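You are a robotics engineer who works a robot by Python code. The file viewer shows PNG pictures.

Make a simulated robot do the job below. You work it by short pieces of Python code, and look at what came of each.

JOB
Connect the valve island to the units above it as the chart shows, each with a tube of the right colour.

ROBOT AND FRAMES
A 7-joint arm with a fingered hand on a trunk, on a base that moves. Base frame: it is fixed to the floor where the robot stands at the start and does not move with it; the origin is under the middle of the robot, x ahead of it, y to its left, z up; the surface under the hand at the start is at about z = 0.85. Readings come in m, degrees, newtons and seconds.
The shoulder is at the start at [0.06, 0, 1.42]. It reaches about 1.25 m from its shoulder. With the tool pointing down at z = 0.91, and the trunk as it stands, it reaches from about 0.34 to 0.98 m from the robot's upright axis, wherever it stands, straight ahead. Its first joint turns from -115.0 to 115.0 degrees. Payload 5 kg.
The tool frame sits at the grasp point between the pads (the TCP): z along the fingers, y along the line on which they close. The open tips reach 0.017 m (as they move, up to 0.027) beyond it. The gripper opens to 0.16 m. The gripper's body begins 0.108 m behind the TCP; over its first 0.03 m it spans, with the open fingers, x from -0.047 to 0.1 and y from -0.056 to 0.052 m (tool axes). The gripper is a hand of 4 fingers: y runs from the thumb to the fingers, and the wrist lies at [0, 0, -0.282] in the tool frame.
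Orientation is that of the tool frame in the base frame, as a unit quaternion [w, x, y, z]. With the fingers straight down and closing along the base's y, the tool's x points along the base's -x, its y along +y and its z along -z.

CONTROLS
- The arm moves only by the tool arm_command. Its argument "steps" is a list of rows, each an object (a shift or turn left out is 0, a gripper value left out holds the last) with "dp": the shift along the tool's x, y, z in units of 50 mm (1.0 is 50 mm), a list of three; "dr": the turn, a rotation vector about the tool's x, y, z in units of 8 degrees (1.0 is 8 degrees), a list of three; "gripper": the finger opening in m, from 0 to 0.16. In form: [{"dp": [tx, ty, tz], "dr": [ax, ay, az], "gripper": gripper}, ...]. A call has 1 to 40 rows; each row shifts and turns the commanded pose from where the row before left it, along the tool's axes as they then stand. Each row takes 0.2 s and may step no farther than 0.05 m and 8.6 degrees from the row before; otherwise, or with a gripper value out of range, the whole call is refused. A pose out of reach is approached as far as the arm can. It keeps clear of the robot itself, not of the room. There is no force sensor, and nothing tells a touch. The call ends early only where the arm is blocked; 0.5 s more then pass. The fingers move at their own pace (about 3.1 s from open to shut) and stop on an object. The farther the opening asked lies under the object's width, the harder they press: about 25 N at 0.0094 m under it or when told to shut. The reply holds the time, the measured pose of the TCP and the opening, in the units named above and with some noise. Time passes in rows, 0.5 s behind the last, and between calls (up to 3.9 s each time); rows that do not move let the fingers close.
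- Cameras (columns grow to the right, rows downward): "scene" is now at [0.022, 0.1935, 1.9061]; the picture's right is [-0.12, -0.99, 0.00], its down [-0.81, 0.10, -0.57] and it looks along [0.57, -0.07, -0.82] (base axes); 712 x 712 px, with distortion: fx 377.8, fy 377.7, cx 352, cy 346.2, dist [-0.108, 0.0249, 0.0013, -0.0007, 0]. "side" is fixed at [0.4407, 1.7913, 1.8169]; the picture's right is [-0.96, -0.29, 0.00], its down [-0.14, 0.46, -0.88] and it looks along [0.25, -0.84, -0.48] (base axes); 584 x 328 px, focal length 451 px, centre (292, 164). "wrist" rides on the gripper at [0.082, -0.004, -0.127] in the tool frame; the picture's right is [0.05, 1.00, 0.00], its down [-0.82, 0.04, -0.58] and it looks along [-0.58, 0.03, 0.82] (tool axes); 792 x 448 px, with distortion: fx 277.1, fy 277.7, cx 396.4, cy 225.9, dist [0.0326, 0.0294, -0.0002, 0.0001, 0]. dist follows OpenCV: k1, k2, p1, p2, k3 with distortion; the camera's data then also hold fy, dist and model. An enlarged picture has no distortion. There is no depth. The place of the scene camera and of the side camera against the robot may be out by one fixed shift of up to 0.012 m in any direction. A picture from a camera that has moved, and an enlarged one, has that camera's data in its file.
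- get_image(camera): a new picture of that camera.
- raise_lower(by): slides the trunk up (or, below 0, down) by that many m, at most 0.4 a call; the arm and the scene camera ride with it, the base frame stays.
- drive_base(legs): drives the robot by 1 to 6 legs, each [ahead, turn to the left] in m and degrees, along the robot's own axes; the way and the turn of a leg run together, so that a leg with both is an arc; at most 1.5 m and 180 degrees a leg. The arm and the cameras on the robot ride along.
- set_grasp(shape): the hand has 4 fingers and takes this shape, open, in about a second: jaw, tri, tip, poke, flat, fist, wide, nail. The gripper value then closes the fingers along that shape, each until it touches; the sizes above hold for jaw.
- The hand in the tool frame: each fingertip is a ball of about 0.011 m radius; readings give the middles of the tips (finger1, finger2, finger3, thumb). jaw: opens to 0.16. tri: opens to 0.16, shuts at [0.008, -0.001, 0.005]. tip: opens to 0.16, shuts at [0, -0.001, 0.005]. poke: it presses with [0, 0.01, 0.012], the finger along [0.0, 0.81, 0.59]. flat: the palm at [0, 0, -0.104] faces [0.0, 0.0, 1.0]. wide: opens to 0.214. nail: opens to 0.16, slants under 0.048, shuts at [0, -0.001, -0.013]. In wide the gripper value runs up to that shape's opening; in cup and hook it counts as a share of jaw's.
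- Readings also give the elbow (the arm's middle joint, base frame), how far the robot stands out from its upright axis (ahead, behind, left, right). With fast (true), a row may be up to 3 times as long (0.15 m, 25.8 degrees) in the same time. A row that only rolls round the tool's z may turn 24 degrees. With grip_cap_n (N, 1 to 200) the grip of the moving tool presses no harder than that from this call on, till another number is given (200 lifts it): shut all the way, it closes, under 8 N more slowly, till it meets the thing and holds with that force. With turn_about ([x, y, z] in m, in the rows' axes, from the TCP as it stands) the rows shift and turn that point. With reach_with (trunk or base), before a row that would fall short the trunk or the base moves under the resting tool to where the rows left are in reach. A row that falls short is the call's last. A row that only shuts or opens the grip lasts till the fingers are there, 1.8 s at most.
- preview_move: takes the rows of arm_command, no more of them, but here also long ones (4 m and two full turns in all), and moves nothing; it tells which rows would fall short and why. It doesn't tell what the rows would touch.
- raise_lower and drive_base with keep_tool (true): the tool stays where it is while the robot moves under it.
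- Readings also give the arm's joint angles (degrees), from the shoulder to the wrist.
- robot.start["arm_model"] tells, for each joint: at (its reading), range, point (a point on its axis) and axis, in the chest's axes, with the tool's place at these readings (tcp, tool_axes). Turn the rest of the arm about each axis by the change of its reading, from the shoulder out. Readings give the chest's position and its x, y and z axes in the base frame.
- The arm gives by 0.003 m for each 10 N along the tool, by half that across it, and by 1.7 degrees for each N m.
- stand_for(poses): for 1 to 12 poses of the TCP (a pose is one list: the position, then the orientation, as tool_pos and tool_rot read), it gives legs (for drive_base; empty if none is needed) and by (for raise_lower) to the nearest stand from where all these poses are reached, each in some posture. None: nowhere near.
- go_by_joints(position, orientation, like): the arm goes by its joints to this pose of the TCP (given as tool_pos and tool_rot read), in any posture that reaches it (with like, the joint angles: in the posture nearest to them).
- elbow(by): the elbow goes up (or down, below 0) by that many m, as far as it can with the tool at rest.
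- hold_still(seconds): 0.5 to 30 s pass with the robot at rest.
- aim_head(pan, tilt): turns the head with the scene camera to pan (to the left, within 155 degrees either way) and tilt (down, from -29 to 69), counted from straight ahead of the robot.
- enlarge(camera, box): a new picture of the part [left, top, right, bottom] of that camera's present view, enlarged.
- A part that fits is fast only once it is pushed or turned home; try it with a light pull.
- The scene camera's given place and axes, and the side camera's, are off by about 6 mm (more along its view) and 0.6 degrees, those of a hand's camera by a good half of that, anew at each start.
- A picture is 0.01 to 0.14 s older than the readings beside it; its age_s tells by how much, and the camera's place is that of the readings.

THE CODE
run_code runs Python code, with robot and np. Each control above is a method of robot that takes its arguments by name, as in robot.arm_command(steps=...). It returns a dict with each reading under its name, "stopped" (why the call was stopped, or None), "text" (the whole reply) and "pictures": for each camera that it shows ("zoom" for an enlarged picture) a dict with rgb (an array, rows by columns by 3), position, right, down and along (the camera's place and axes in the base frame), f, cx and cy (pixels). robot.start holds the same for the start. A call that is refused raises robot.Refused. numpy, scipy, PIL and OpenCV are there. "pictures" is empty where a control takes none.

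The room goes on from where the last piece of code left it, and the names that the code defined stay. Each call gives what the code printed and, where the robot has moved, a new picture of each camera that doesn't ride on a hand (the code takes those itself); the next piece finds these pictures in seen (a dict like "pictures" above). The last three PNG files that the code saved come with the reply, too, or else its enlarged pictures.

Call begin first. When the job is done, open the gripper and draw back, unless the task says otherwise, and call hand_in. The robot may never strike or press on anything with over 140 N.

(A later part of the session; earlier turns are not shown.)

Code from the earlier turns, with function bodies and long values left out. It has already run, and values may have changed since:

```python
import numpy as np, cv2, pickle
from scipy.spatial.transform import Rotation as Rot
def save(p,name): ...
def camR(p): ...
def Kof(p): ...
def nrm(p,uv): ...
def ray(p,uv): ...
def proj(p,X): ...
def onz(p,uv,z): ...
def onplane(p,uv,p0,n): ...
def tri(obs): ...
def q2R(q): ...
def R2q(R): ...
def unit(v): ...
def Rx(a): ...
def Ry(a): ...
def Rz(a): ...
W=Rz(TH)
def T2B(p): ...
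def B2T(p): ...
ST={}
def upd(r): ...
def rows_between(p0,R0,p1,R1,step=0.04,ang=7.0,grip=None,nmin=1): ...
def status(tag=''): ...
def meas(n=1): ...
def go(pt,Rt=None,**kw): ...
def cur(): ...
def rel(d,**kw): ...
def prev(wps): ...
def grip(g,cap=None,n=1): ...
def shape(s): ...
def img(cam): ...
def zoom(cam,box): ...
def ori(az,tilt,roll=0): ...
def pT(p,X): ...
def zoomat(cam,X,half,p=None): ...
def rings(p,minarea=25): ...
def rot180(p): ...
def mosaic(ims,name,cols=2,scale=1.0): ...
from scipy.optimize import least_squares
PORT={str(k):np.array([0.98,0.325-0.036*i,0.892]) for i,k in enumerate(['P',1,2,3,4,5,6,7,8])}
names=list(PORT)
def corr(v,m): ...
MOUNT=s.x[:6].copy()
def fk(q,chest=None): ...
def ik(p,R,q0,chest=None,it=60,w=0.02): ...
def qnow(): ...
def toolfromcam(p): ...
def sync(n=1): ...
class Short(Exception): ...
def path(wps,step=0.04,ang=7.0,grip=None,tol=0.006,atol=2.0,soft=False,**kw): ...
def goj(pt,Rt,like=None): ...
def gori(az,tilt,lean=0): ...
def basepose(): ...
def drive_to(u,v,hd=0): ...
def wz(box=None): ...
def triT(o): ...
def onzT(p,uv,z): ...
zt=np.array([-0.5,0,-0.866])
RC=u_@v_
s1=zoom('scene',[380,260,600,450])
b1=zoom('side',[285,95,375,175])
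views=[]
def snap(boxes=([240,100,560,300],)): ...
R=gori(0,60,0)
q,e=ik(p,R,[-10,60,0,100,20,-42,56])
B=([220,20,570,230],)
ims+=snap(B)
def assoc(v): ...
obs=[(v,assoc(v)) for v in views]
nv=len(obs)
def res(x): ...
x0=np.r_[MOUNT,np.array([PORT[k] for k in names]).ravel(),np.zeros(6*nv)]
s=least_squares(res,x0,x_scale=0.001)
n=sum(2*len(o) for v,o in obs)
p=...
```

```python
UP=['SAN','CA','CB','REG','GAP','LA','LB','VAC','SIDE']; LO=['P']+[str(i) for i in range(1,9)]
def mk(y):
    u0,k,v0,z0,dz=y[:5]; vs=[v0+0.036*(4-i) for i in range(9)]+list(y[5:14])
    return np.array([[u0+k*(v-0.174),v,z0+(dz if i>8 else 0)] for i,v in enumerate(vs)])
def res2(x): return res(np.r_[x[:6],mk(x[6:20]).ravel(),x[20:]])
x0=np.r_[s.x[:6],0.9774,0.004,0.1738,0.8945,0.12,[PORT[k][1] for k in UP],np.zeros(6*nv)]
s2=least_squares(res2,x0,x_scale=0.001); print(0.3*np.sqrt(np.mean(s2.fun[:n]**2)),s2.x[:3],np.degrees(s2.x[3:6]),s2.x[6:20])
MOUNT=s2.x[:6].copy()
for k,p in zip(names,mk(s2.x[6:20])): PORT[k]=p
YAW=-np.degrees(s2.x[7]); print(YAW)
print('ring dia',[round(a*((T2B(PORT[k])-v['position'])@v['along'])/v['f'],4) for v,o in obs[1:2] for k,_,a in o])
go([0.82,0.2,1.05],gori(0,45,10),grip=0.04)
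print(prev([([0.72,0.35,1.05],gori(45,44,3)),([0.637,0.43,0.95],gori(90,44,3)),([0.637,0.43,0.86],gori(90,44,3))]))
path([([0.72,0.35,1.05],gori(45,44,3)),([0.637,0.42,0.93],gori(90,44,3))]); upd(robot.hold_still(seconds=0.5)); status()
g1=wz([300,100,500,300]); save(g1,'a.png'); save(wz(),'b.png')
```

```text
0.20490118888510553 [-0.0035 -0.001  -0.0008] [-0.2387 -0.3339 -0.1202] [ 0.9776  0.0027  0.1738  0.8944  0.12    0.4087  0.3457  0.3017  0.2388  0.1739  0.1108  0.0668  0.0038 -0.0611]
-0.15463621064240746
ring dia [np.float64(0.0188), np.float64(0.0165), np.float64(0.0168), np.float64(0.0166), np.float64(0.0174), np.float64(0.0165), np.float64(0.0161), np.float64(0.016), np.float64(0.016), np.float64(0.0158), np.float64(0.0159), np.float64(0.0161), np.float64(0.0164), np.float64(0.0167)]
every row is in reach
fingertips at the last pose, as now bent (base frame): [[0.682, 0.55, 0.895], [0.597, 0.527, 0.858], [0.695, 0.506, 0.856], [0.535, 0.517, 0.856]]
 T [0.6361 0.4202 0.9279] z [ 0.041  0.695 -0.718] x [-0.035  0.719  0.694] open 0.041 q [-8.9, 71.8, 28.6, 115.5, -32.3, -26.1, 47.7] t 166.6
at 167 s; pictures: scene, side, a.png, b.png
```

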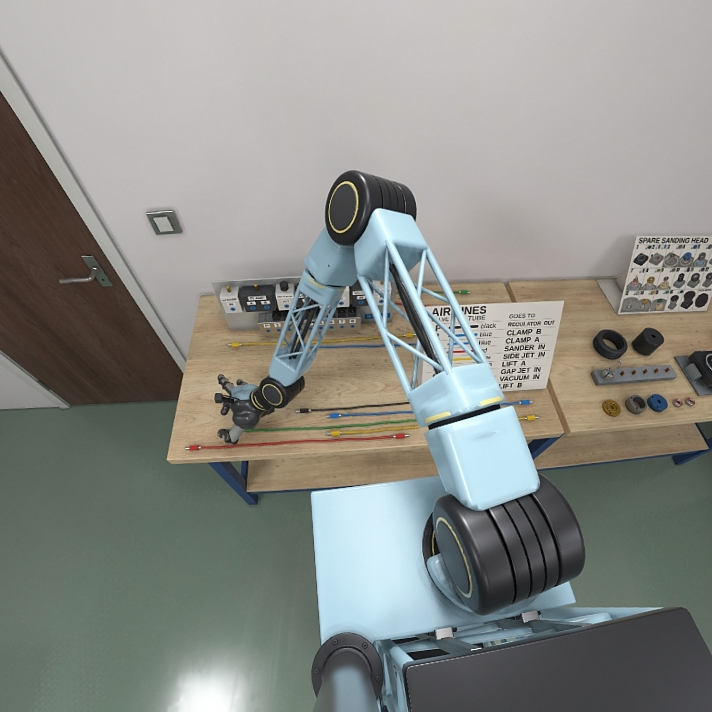

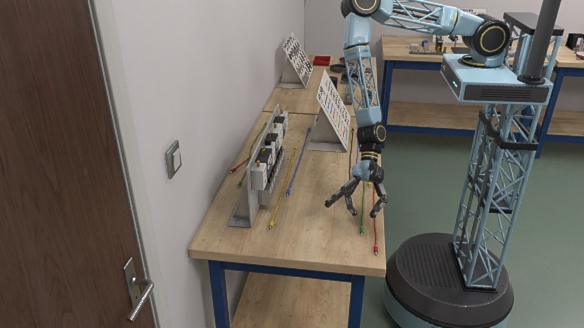

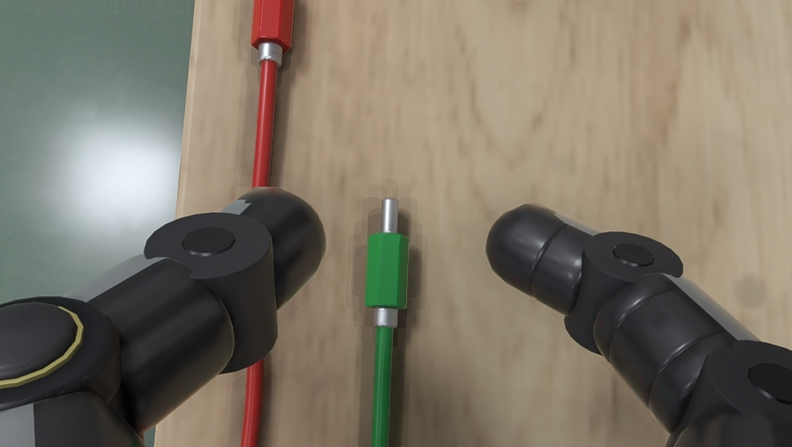

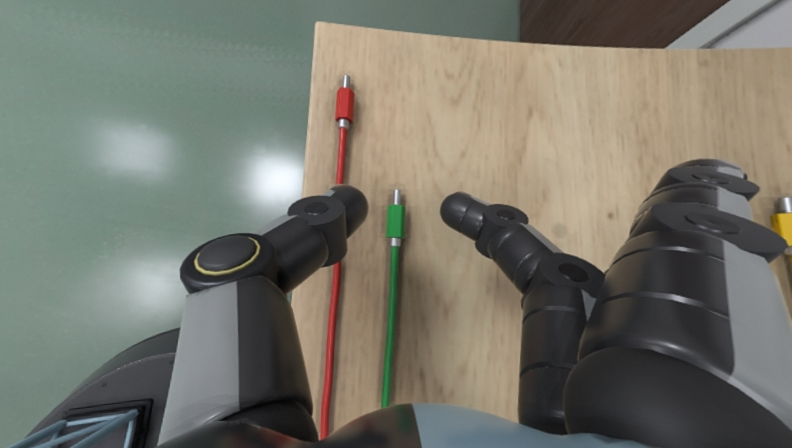

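```python
def wzat(X,half=66):
    """enlarged wrist picture (6x at half=66) round table point X"""
    p=wz(); c=pT(p,X); hx=half; hy=half*448/792
    cx=min(max(c[0],hx),792-hx); cy=min(max(c[1],hy),448-hy)
    return wz([cx-hx,cy-hy,cx+hx,cy+hy])
X0=onzT(g1,(388,268),0.857); print(X0)
g1=wzat(X0); 
go([0.637,0.33,0.93],gori(90,55,3),grip=0.08); upd(robot.hold_still(seconds=0.5)); g2=wzat(X0)
go([0.66,0.40,0.95],gori(90,40,35)); upd(robot.hold_still(seconds=0.5)); g3=wzat(X0)
mosaic([g1,g2,g3],'a.png')
```

```text
[0.6374 0.4288 0.857 ]
at 170 s; pictures: scene, side, a.png
```

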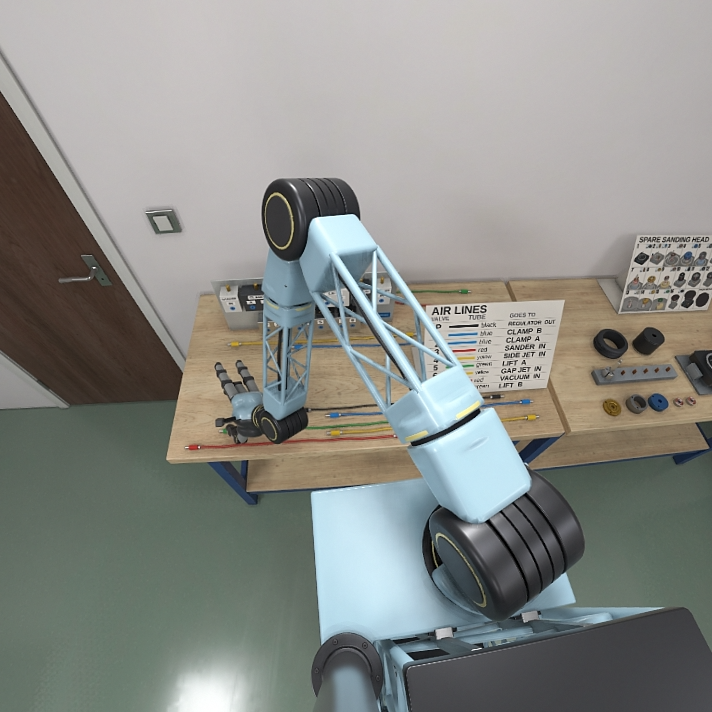

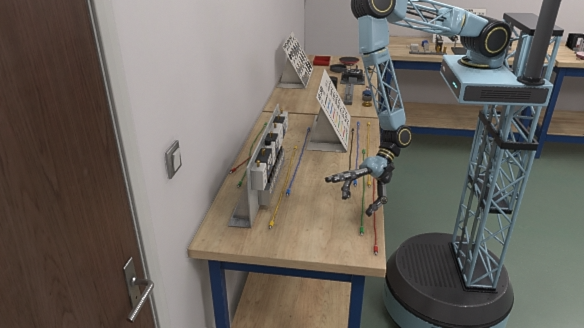

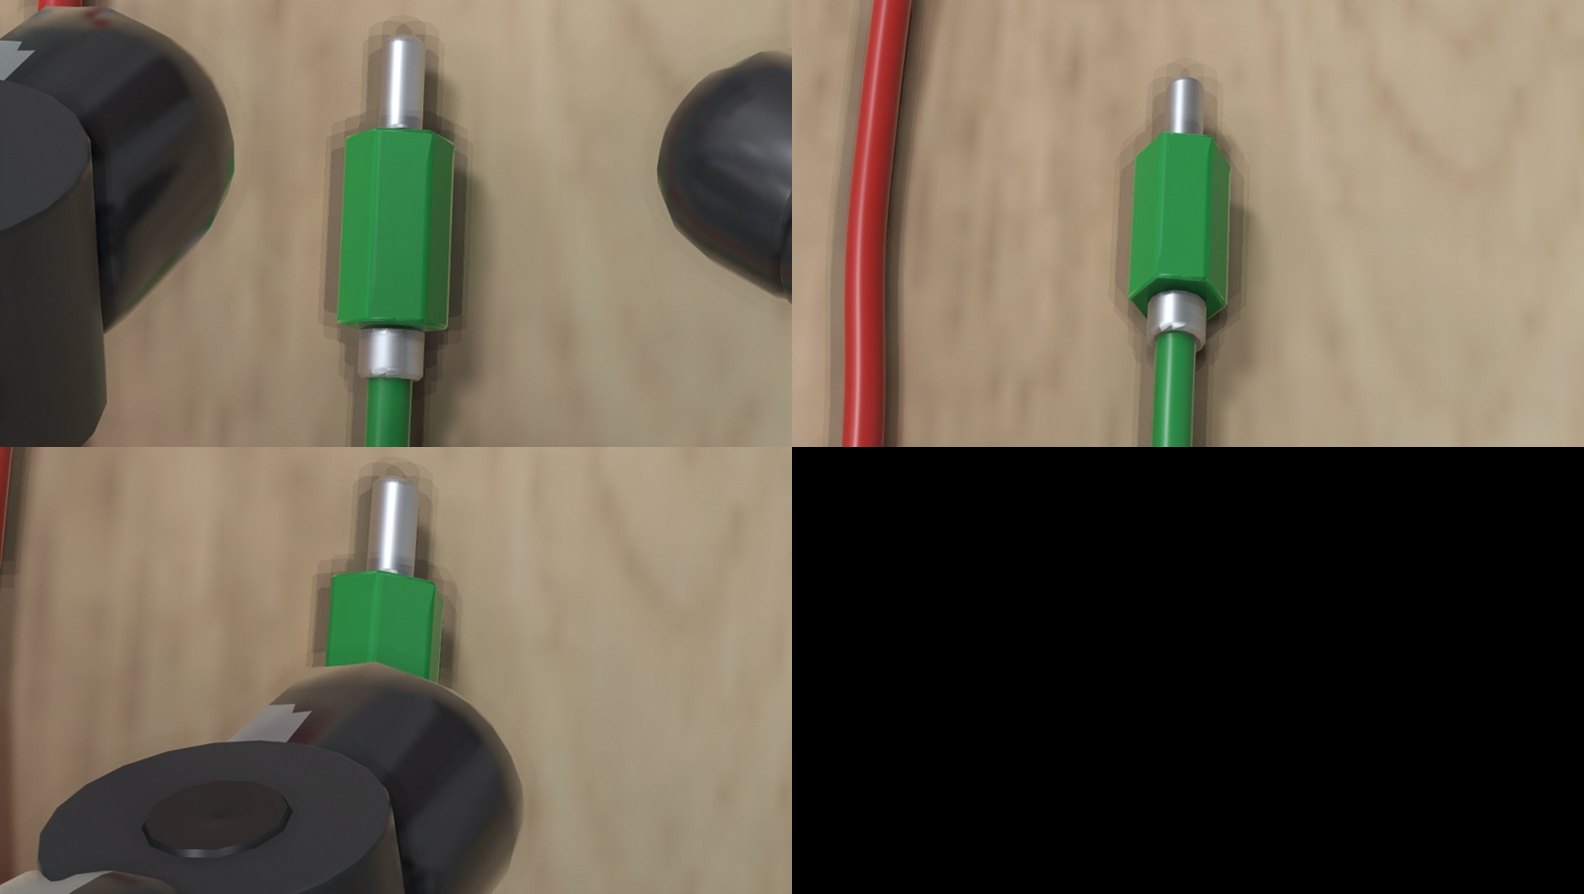

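```python
A=triT([(g1,(380,128)),(g2,(1168-792,132)),(g3,(379,571-447))]); print('front TL',A)
Bq=triT([(g1,(432,131)),(g2,(1210-792,137)),(g3,(434,582-447))]); print('front TR',Bq)
C=triT([(g1,(372,319)),(g2,(1160-792,276))]); print('rear TL',C)
D=triT([(g1,(427,321)),(g2,(1208-792,279))]); print('rear TR',D)
E=triT([(g1,(347,137)),(g2,(1137-792,156)),(g3,(333,577-447))]); print('front L',E)
print('front R',triT([(g1,(454,143)),(g2,(1229-792,166))]))
print('rear L',triT([(g1,(338,321)),(g2,(1129-792,295))]),'rear R',triT([(g1,(447,328)),(g2,(1226-792,304))]))
print('tip top',triT([(g1,(405,39)),(g2,(1186-792,77)),(g3,(396,479-447))]))
for uv in [(387,80),(422,80),(359,350),(424,350),(367,420),(410,420),(391,378),(391,330)]: print(uv,onzT(g1,uv,0.858))
print(g1['f'],B2T(g1['position']))
```

```text
front TL (array([0.6335, 0.4402, 0.8624]), [0.0006, 0.0003, 0.0005])
front TR (array([0.6403, 0.44  , 0.8626]), [0.0007, 0.0006, 0.0002])
rear TL (array([0.6334, 0.4148, 0.8627]), [0.0005, 0.0005])
rear TR (array([0.6405, 0.4149, 0.8629]), [0.0006, 0.0006])
front L (array([0.6294, 0.4398, 0.8568]), [0.0006, 0.0004, 0.0004])
front R (array([0.644 , 0.4401, 0.8562]), [0.0007, 0.0007])
rear L (array([0.6293, 0.415 , 0.8571]), [0.0005, 0.0005]) rear R (array([0.6438, 0.4147, 0.8572]), [0.0006, 0.0006])
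tip top (array([0.6364, 0.4537, 0.8586]), [0.0009, 0.0005, 0.0006])
(387, 80) [0.6351 0.4479 0.858 ]
(422, 80) [0.6398 0.4482 0.858 ]
(359, 350) [0.6327 0.4112 0.858 ]
(424, 350) [0.6413 0.4115 0.858 ]
(367, 420) [0.6341 0.402  0.858 ]
(410, 420) [0.6398 0.4022 0.858 ]
(391, 378) [0.6371 0.4076 0.858 ]
(391, 330) [0.6368 0.414  0.858 ]
1655.2 [0.6198 0.3916 1.0758]
at 170 s; pictures: none, as the robot has not moved
```

```python
TILT=42; LEAN0=2
def grasp_pose(c,az,back=0.0055,z=0.8665):
    d=Rz(az)[:,0]; p=np.array([c[0],c[1],0])+d*(-back-0.0035); p[2]=z
    return p,gori(az,TILT,LEAN0)
c=np.array([0.6368,0.4275]); az=90.0
p,R=grasp_pose(c,az)
go(p+[0,0,0.05],R,grip=0.028)
go(p+[0,0,0.012],R,step=0.015); upd(robot.hold_still(seconds=0.5)); status(); print(ST['r']['fingertips'])
def tipsT():
    return np.array([B2T(ST['p']+ST['R']@np.array(f)) for f in ST['r']['fingertips']])
print(tipsT())
a=wzat([c[0],c[1],0.857],90); b=zoomat('side',[c[0],c[1],0.87],49)
mosaic([a,b],'a.png')
```

```text
T [0.6353 0.4189 0.8783] z [ 0.028  0.674 -0.739] x [-0.022  0.739  0.673] open 0.0279 q [-4.6, 79.3, 33.0, 111.6, -24.1, -21.7, 33.7] t 173.6
[[0.0294, 0.1246, -0.0145], [0.0003, 0.0249, 0.0066], [-0.03, 0.1245, -0.0154], [0.0001, -0.0267, 0.005]]
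[[0.7588 0.4305 0.9133]
 [0.6604 0.4235 0.8745]
 [0.76   0.386  0.874 ]
 [0.6088 0.4224 0.8737]]
at 174 s; pictures: scene, side, a.png
```

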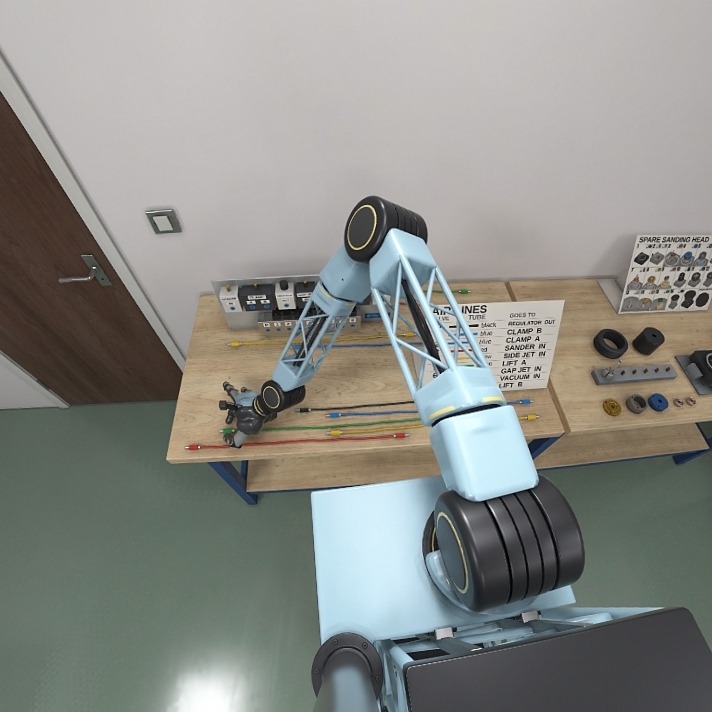

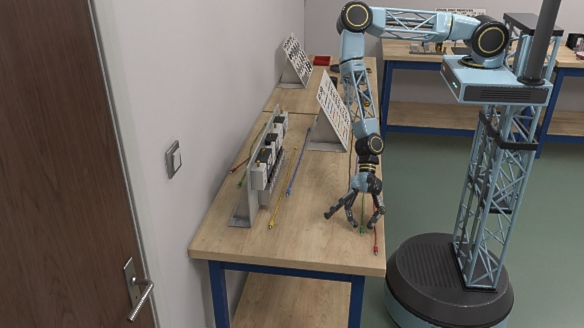

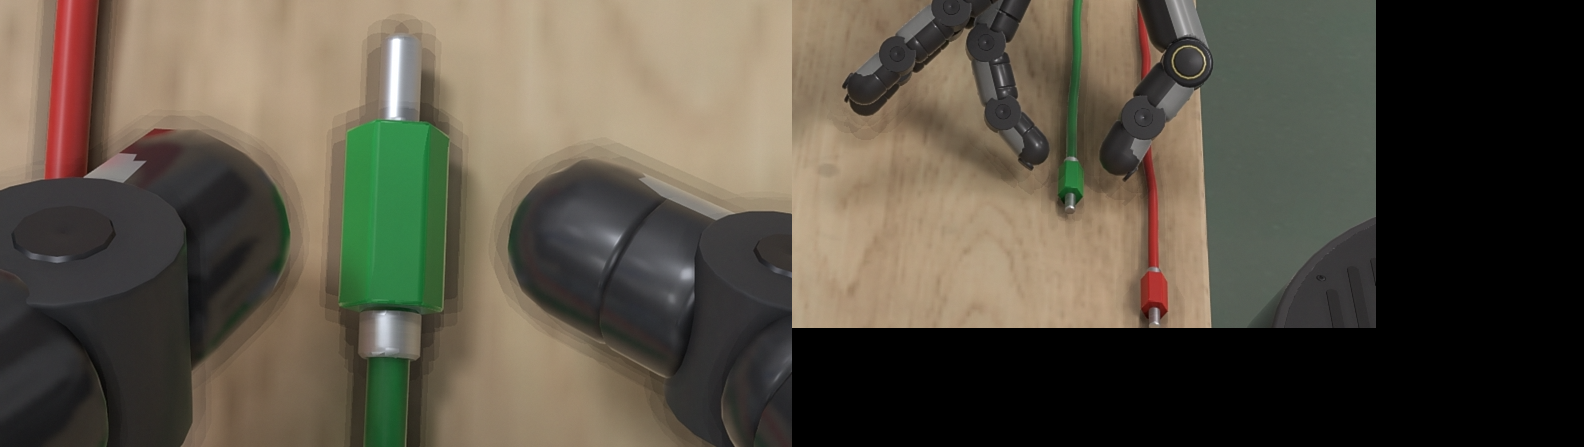

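```python
go(p,R,step=0.004,grip=0.022); upd(robot.hold_still(seconds=0.5)); status(); print(tipsT())
a0=wzat([c[0],c[1],0.857],90)
r=grip(0.0,cap=12,n=2); status(); print(r['fingertips'])
a1=wzat([c[0],c[1],0.857],90); b1=zoomat('side',[c[0],c[1],0.87],49)
r=grip(0.0,cap=25,n=2); status(); print(r['fingertips'])
rel([0,0,0.03],step=0.006); upd(robot.hold_still(seconds=0.5)); status(); print(ST['r']['fingertips'])
a2=wzat([c[0],c[1],0.887],90); b2=zoomat('side',[c[0],c[1],0.89],49)
mosaic([a0,a1,a2],'a.png'); mosaic([b1,b2],'b.png')
```

```text
T [0.6374 0.4176 0.8681] z [ 0.025  0.677 -0.735] x [-0.02   0.736  0.677] open 0.0208 q [-4.2, 80.5, 33.1, 110.6, -24.8, -21.4, 33.5] t 175.2
[[0.7587 0.4311 0.9009]
 [0.6579 0.421  0.8637]
 [0.7592 0.3876 0.8603]
 [0.6153 0.4196 0.8648]]
 T [0.6376 0.4172 0.868 ] z [ 0.035  0.673 -0.739] x [-0.028  0.74   0.673] open 0.0022 q [-4.9, 80.2, 32.5, 110.9, -24.3, -22.4, 33.2] t 177.0
[[0.0304, 0.1093, -0.0024], [-0.0003, 0.0084, 0.0045], [-0.0304, 0.1152, -0.0061], [0.0004, -0.0128, 0.0038]]
 T [0.6379 0.4173 0.8681] z [ 0.039  0.672 -0.74 ] x [-0.031  0.741  0.671] open 0.0015 q [-5.2, 80.0, 32.3, 111.0, -24.0, -22.8, 33.1] t 177.9
[[0.0302, 0.1055, 0.0003], [-0.0003, 0.0084, 0.0045], [-0.0299, 0.1126, -0.0049], [0.0003, -0.012, 0.0026]]
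 T [0.6368 0.4194 0.8974] z [ 0.028  0.674 -0.738] x [-0.02   0.738  0.674] open 0.0 q [-4.2, 77.2, 33.6, 113.0, -23.2, -21.1, 33.7] t 180.7
[[0.0304, 0.1054, -0.0006], [0.0002, 0.006, 0.0057], [-0.0296, 0.0951, 0.0037], [0.0, -0.0083, 0.0014]]
at 181 s; pictures: scene, side, a.png, b.png
```

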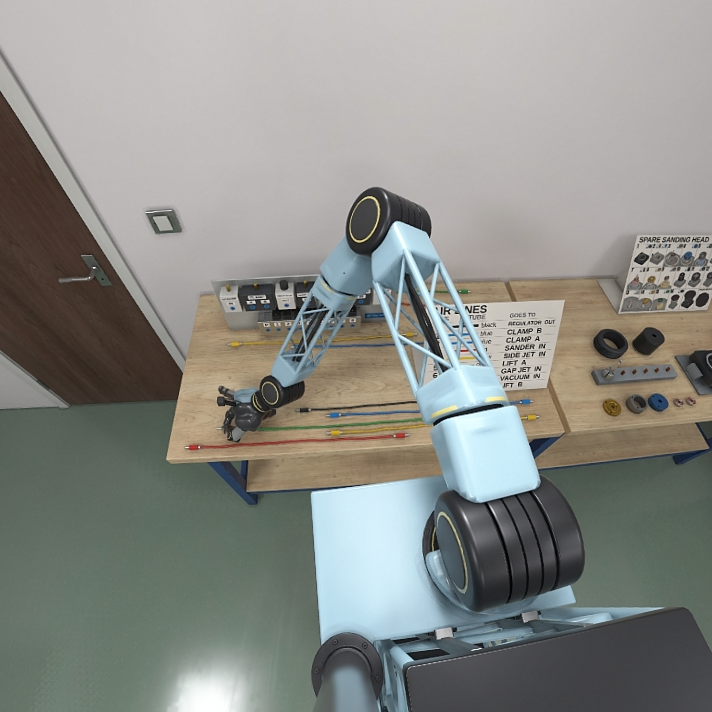

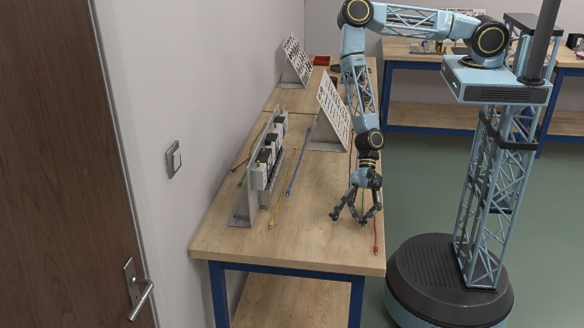

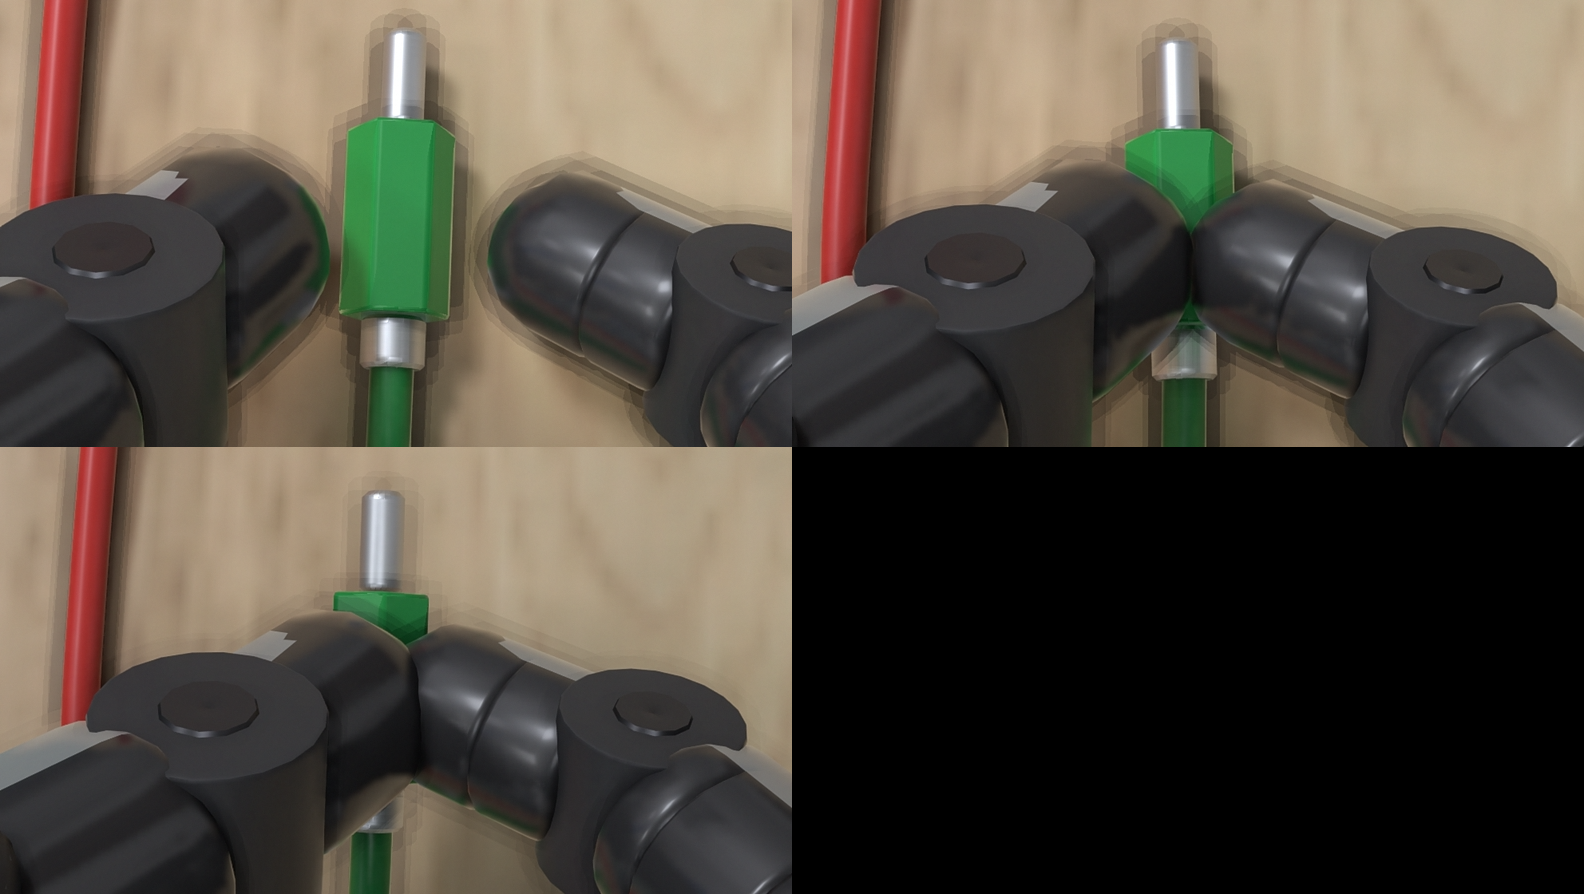

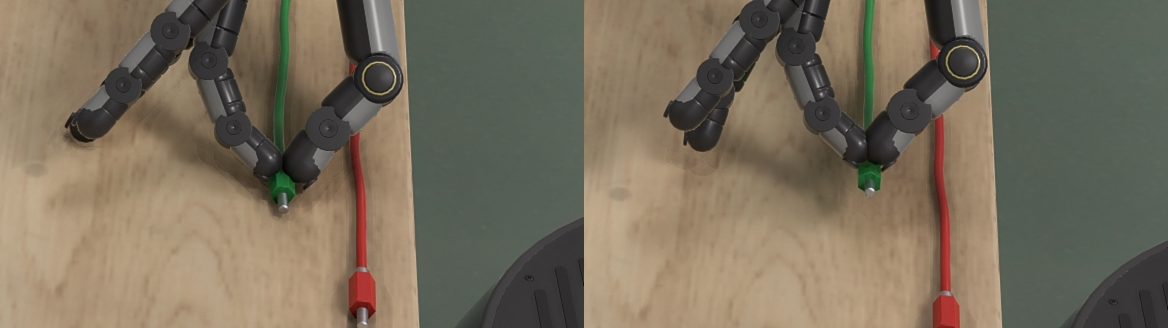

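```python
a=zoomat('scene',[c[0],c[1],0.89],30); b=zoomat('side',[c[0],c[1],0.89],24); w=wzat([c[0],c[1],0.887],66)
save(a,'a.png'); mosaic([b,w],'b.png')
```

```text
at 181 s; pictures: a.png, b.png
```

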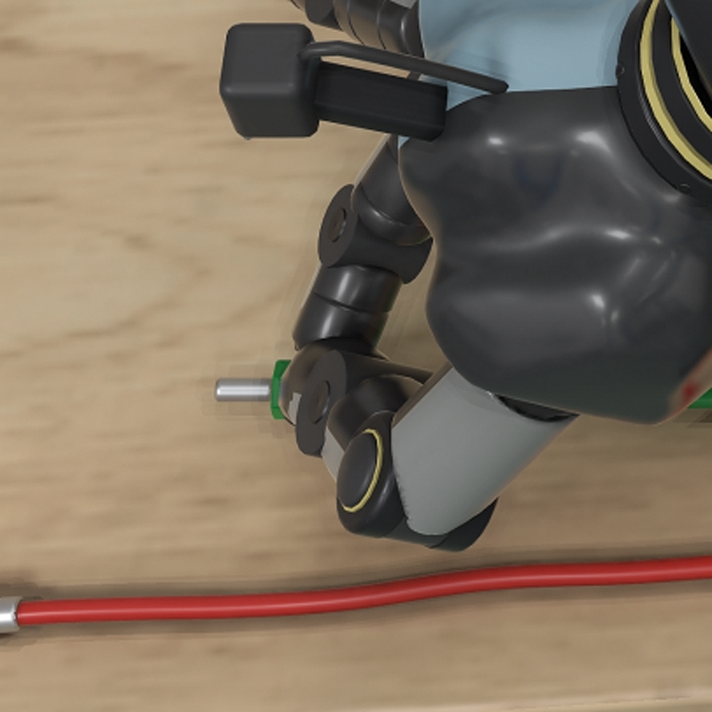

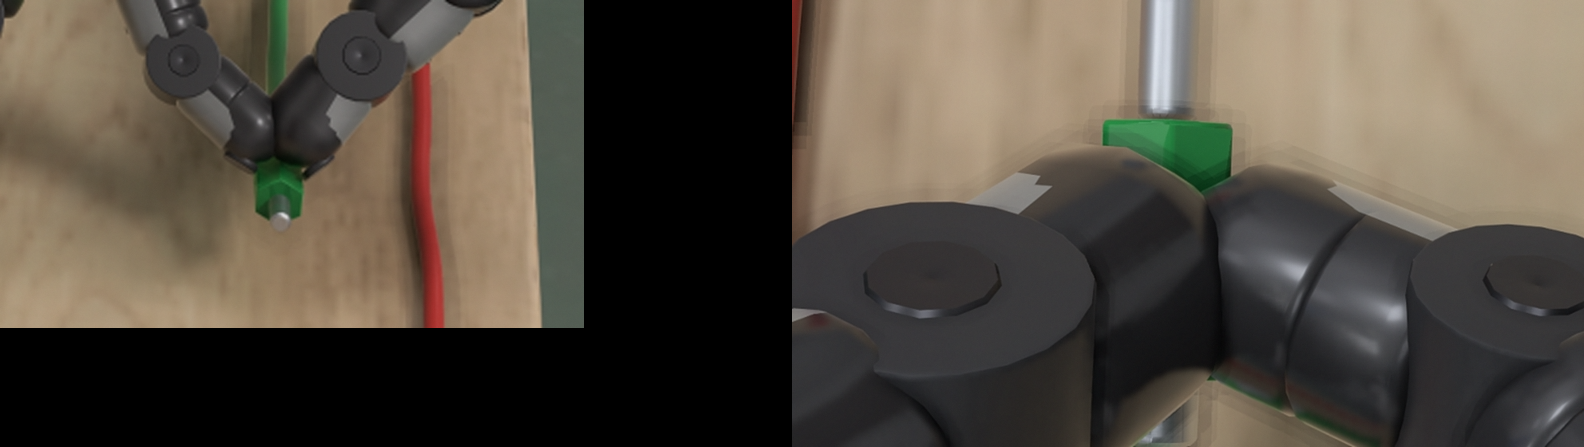

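```python
go(p+[0,0,0.002],R,step=0.005); grip(0.026,n=1); upd(robot.hold_still(seconds=0.5)); print(ST['r']['fingertips'])
ims=[]
for z in [0.871,0.8695,0.868,0.8665,0.865,0.8635,0.862,0.8605]:
    go([p[0],p[1],z],R,step=0.004,soft=True); upd(robot.hold_still(seconds=0.5)); w=img('wrist'); tp,tR=toolfromcam(w)
    print(z,B2T(ST['p']),B2T(tp),np.degrees(Rot.from_matrix(ST['cR'].T@tR).as_rotvec()).round(2),np.array(ST['r']['fingertips'])[1:,1:].ravel())
    ims.append(wz([330,170,462,245]))
b=zoomat('side',[c[0]+0.03,c[1],0.87],36)
go([p[0],p[1],0.872],R,step=0.004)
mosaic([ims[0],ims[3],ims[5],ims[7]],'a.png'); save(b,'b.png')
```

```text
pose err [-0.0006  0.0008  0.0062] 2.16
clock: 182.3
tool_pos: [0.5681, 0.5077, 0.8747]
tool_rot: [-0.249, 0.6, 0.714, 0.26]
opening: 0.0
shape: tip
fingertips: [[0.0304, 0.1054, -0.0006], [0.0002, 0.006, 0.0057], [-0.0301, 0.0961, 0.0045], [0.0, -0.0083, 0.0014]]
joint angles: [-6.6, 78.5, 31.1, 111.9, -24.1, -24.4, 34.2]
elbow: [0.7031, 0.1196, 1.48]
joints allow a turn about the tool's z of: [170.0, -310.0]
trunk travel left (down, up): [-0.775, 0.215]
robot x, y, heading: [0.1741, -0.066, 11.1]
stands out: [0.63, 0.31, 0.524, 0.35]
chest position: [0.1778, -0.0687, 1.4186]
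chest axes: [[0.981, 0.1942, 0.0008], [-0.1942, 0.981, 0.0001], [-0.0007, -0.0003, 1.0]]
head pan, tilt: [-6.7, 54.9]
Traceback (most recent call last):
  File "code30", line 1, in <module>
    go(p+[0,0,0.002],R,step=0.005); grip(0.026,n=1); upd(robot.hold_still(seconds=0.5)); print(ST['r']['fingertips'])
    ~~^^^^^^^^^^^^^^^^^^^^^^^^^^^^
Short
at 183 s; pictures: scene, side
```

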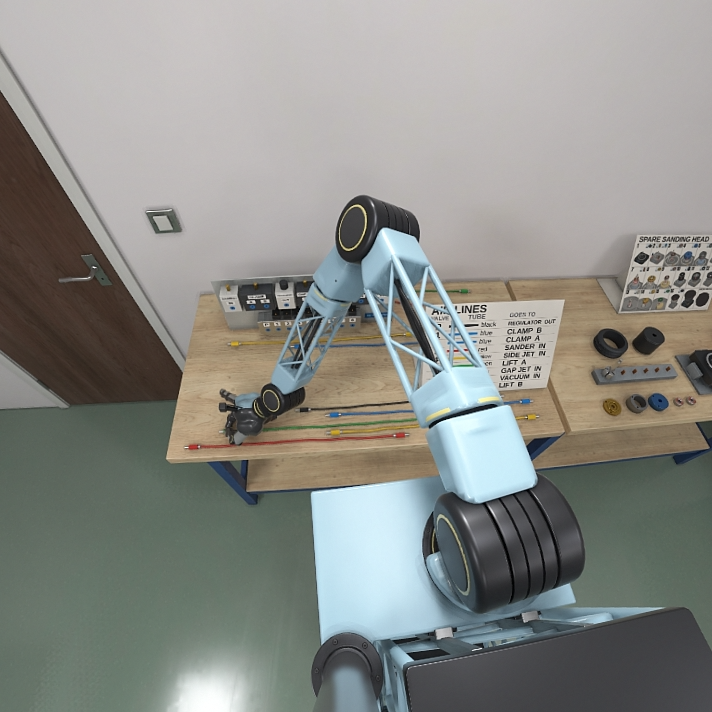

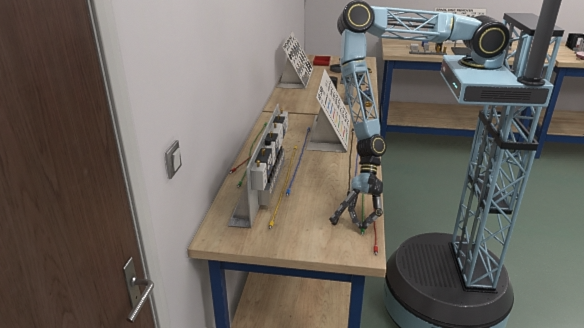

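```python
r=grip(0.026,n=1); status(); print(r['fingertips'])
upd(robot.hold_still(seconds=1.0)); status(); print(ST['r']['fingertips'])
print('tracked',cur()[0])
rel([0,0,0.02],step=0.01,soft=True); status(); print(ST['r']['fingertips']); sync(); print(cur())
a=wzat([c[0],c[1],0.857],90); save(a,'a.png')
```

```text
T [0.6368 0.4197 0.8693] z [ 0.026  0.674 -0.738] x [-0.021  0.739  0.673] open 0.0273 q [-4.9, 79.8, 32.4, 110.8, -25.5, -21.8, 35.0] t 184.0
[[0.0298, 0.123, -0.014], [-0.0001, 0.0246, 0.0056], [-0.0295, 0.1248, -0.0146], [-0.0002, -0.027, 0.0041]]
 T [0.6368 0.4186 0.8706] z [ 0.023  0.674 -0.738] x [-0.02   0.739  0.674] open 0.0256 q [-4.8, 79.9, 32.5, 110.9, -25.5, -21.7, 35.0] t 185.0
[[0.0295, 0.125, -0.0151], [-0.0001, 0.0246, 0.0056], [-0.03, 0.1234, -0.0149], [0.0003, -0.0263, 0.0042]]
tracked [0.6366 0.4183 0.8748]
pose err [ 0.0018  0.0007 -0.0054] 2.07
clock: 185.8
tool_pos: [0.5703, 0.5077, 0.8894]
tool_rot: [-0.262, 0.606, 0.709, 0.248]
opening: 0.0264
shape: tip
fingertips: [[0.0295, 0.125, -0.0151], [-0.0001, 0.0246, 0.0056], [-0.03, 0.1234, -0.0149], [0.0004, -0.0262, 0.0047]]
joint angles: [-4.9, 77.6, 32.8, 112.5, -24.4, -21.6, 35.2]
elbow: [0.7066, 0.1024, 1.4919]
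joints allow a turn about the tool's z of: [180.0, -310.0]
trunk travel left (down, up): [-0.775, 0.215]
robot x, y, heading: [0.1742, -0.0659, 11.1]
stands out: [0.634, 0.31, 0.514, 0.35]
chest position: [0.1791, -0.068, 1.4176]
chest axes: [[0.981, 0.1938, -0.0001], [-0.1938, 0.981, -0.0002], [0.0001, 0.0002, 1.0]]
head pan, tilt: [-6.7, 54.9]
 T [0.6386 0.4191 0.8893] z [ 0.025  0.673 -0.739] x [-0.023  0.739  0.673] open 0.0266 q [-4.8, 77.7, 32.9, 112.4, -24.5, -21.5, 35.2] t 186.3
[[0.0295, 0.125, -0.0151], [-0.0001, 0.0246, 0.0056], [-0.03, 0.1234, -0.0149], [0.0004, -0.0262, 0.0047]]
(array([0.6381, 0.4185, 0.8883]), array([[-0.0223,  0.9994,  0.0249],
       [ 0.7394, -0.0003,  0.6733],
       [ 0.6729,  0.0335, -0.739 ]]))
at 187 s; pictures: scene, side, a.png
```

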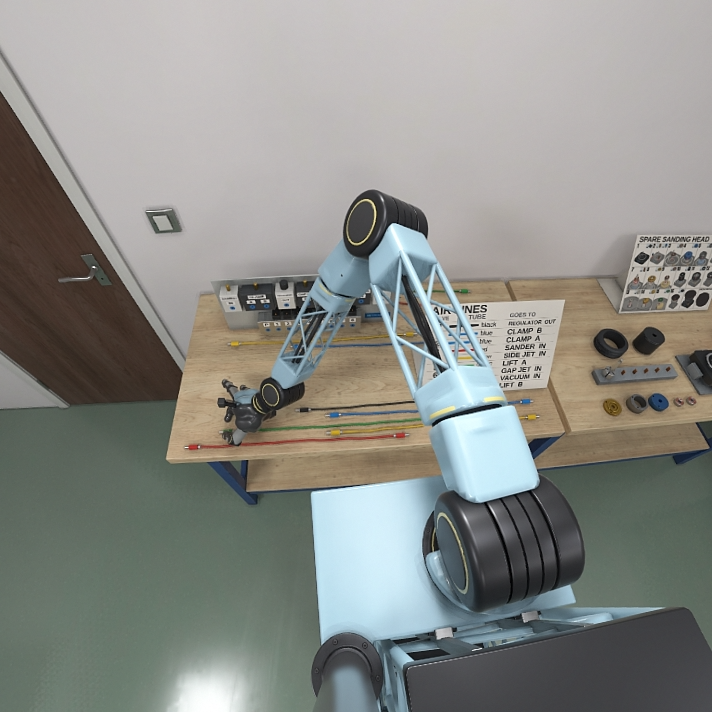

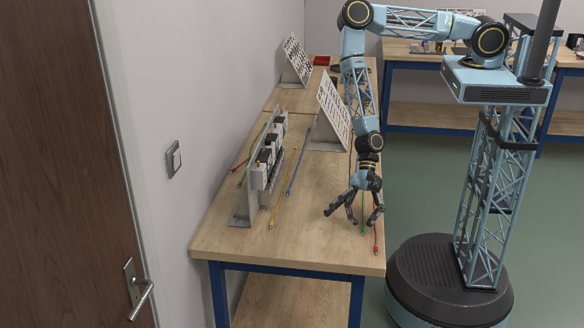

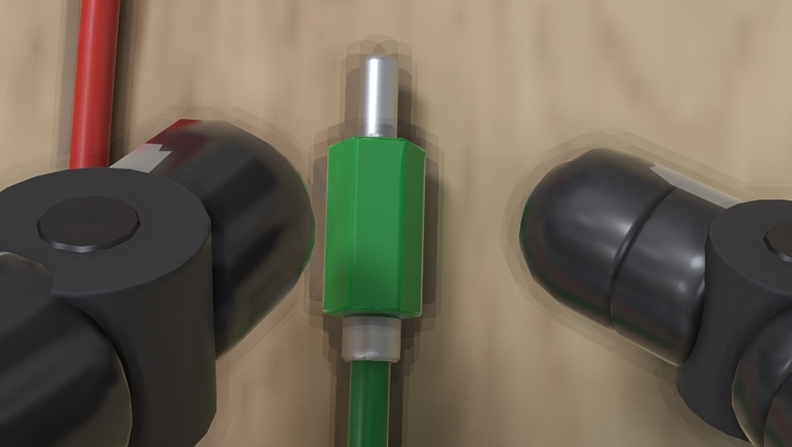

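```python
lib5=r'''
def path(wps,step=0.04,ang=7.0,grip=None,tol=0.006,atol=2.0,soft=False,**kw):
    p,R=ST['cp'],ST['cR']; rows=[]
    for pt,Rt in wps:
        p1=p if pt is None else T2B(pt); R1=R if Rt is None else W@Rt
        rows+=rows_between(p,R,p1,R1,step,ang,grip); p,R=p1,R1
    bad=False
    for i in range(0,len(rows),40):
        r=upd(robot.arm_command(steps=rows[i:i+40],**kw))
        if r.get('stopped') or 'short' in r['text']: bad=True; break
    e=np.linalg.norm(ST['p']-p); ea=np.degrees(np.linalg.norm(Rot.from_matrix(R.T@ST['R']).as_rotvec()))
    if bad:
        print('pose err',B2T(ST['p']-p),round(ea,2)); print(r['text']); sync(); raise Short()
    ST['cp'],ST['cR']=p,R
    if e>tol or ea>atol:
        print('pose err',B2T(ST['p']-p),round(ea,2),r['joint angles'])
        if not soft: raise Short()
        return False
    return True
def still(t=0.5): return upd(robot.hold_still(seconds=t))
def cmask(im,col):
    im=im.astype(float); r,g,b=im[...,0],im[...,1],im[...,2]
    if col=='green': return (g>r*1.35)&(g>b*1.25)&(g>25)
    if col=='red': return (r>g*1.9)&(r>b*1.9)&(r>45)
    if col=='blue': return (b>r*1.7)&(b>g*1.1)&(b>40)
    if col=='yellow': return (r>b*2.3)&(g>b*1.9)&(r>70)&(g>0.62*r)
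    if col=='black': return (np.maximum(np.maximum(r,g),b)<78)&(r-b<18)
def topview(p,c,half=0.045,res=0.00015,z=0.8565):
    """rectified view of the plane z round c; image up = +u, left = +v"""
    n=int(2*half/res); ii,jj=np.mgrid[0:n,0:n]
    X=np.stack([c[0]+half-(ii+.5)*res,c[1]+half-(jj+.5)*res,np.full(ii.shape,z)],-1).reshape(-1,3)
    Xc=(X@W.T-p['position'])@camR(p); x=Xc[:,0]/Xc[:,2]; y=Xc[:,1]/Xc[:,2]
    d=p.get('dist',np.zeros(5)); r2=x*x+y*y; k=1+d[0]*r2+d[1]*r2*r2
    xd=x*k+2*d[2]*x*y+d[3]*(r2+2*x*x); yd=y*k+d[2]*(r2+2*y*y)+2*d[3]*x*y
    mx=(xd*p['f']+p['cx']).reshape(n,n).astype(np.float32); my=(yd*p.get('fy',p['f'])+p['cy']).reshape(n,n).astype(np.float32)
    return cv2.remap(p['rgb'],mx,my,cv2.INTER_LINEAR,borderValue=(255,255,255))
def findplug(p,col,c,az,half=0.04,res=0.00015,z=0.8565):
    tv=topview(p,c,half,res,z); m=cmask(tv,col).astype(np.uint8)
    m=cv2.morphologyEx(m,cv2.MORPH_CLOSE,np.ones((7,7),np.uint8))
    k=int(0.009/res)|1; mo=cv2.morphologyEx(m,cv2.MORPH_OPEN,cv2.getStructuringElement(cv2.MORPH_ELLIPSE,(k,k)))
    cs,_=cv2.findContours(mo,cv2.RETR_EXTERNAL,cv2.CHAIN_APPROX_NONE); best=None
    for cc in cs:
        (x,y),(w,h),an=cv2.minAreaRect(cc); L,Wd=max(w,h)*res,min(w,h)*res
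        pos=np.array([c[0]+half-(y+.5)*res,c[1]+half-(x+.5)*res])
        sc=np.linalg.norm(pos-np.array(c[:2]))*0.2+abs(L-0.026)+abs(Wd-0.0148)
        if best is None or sc<best[0]: best=(sc,pos,L,Wd,an if w>h else an+90,cv2.boxPoints(((x,y),(w,h),an)))
    if best is None: return None,None,tv
    sc,pos,L,Wd,an,box=best
    d=np.array([-np.sin(np.radians(an)),-np.cos(np.radians(an))]); a=np.degrees(np.arctan2(d[1],d[0]))
    a=az+((a-az+90)%180-90)
    tv=tv.copy(); cv2.polylines(tv,[box.round().astype(np.int32)],True,(255,0,255),1)
    print('plug',col,pos,'az',round(a,1),'L,W',round(L,4),round(Wd,4))
    return pos,a,tv
'''
open('lib5.py','w').write(lib5); exec(lib5)
c,az,tv=findplug(a,'green',c,90); save(tv,'t.png')
LEAN0=4
p,R=grasp_pose(c,az)
go([p[0],p[1],0.875],R,step=0.01,grip=0.024)
ims=[]
for z in [0.871,0.8695,0.868,0.8665,0.865,0.8635,0.862,0.8605]:
    go([p[0],p[1],z],R,step=0.004,soft=True); still(); w=img('wrist'); tp,tR=toolfromcam(w)
    print(z,B2T(ST['p']),B2T(tp),np.degrees(Rot.from_matrix(ST['cR'].T@tR).as_rotvec()).round(2),np.array(ST['r']['fingertips'])[1:,1:].ravel())
    ims.append(wz([316,160,476,250]))
b=zoomat('side',[c[0]+0.03,c[1],0.87],36)
go([p[0],p[1],0.872],R,step=0.004)
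mosaic([ims[0],ims[3],ims[5],ims[7]],'a.png'); save(b,'b.png')
```

```text
plug green [0.6335 0.4273] az 90.8 L,W 0.0272 0.0144
0.871 [0.6328 0.4185 0.8714] [0.6334 0.4175 0.871 ] [-0.06 -0.07  0.41] [ 0.0221  0.0064  0.1252 -0.0155 -0.0246  0.0052]
0.8695 [0.6343 0.4189 0.8704] [0.6334 0.4173 0.8704] [ 0.02 -0.06  0.42] [ 0.0221  0.0064  0.1252 -0.0155 -0.0248  0.0029]
0.868 [0.6338 0.4187 0.8705] [0.6333 0.4164 0.8696] [ 0.17 -0.06  0.53] [ 0.0221  0.0064  0.1252 -0.0155 -0.0234  0.0039]
0.8665 [0.6327 0.4189 0.8693] [0.6342 0.4173 0.8685] [ 0.24 -0.01  0.52] [ 0.0221  0.0064  0.1252 -0.0155 -0.0234  0.0039]
0.865 [0.6327 0.4189 0.8693] [0.6328 0.4175 0.8699] [0.33 0.09 0.56] [ 0.0221  0.0064  0.1252 -0.0155 -0.0234  0.0039]
0.8635 [0.6324 0.4189 0.8692] [0.6343 0.4173 0.87  ] [0.43 0.22 0.65] [ 0.0221  0.0064  0.1252 -0.0155 -0.0234  0.0039]
pose err [-0.0011  0.0006  0.0071] 0.82 [-6.0, 79.5, 31.7, 111.5, -24.9, -23.4, 34.0]
0.862 [0.6328 0.419  0.8692] [0.6328 0.4173 0.8703] [0.42 0.33 0.51] [ 0.0221  0.0064  0.1252 -0.0155 -0.0234  0.0039]
pose err [-0.001   0.0007  0.0086] 0.62 [-6.1, 79.4, 31.6, 111.4, -24.9, -23.5, 33.9]
0.8605 [0.6326 0.419  0.8691] [0.6327 0.4178 0.8696] [0.46 0.33 0.59] [ 0.0221  0.0064  0.1252 -0.0155 -0.0234  0.0039]
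at 197 s; pictures: scene, side, t.png, a.png, b.png
```

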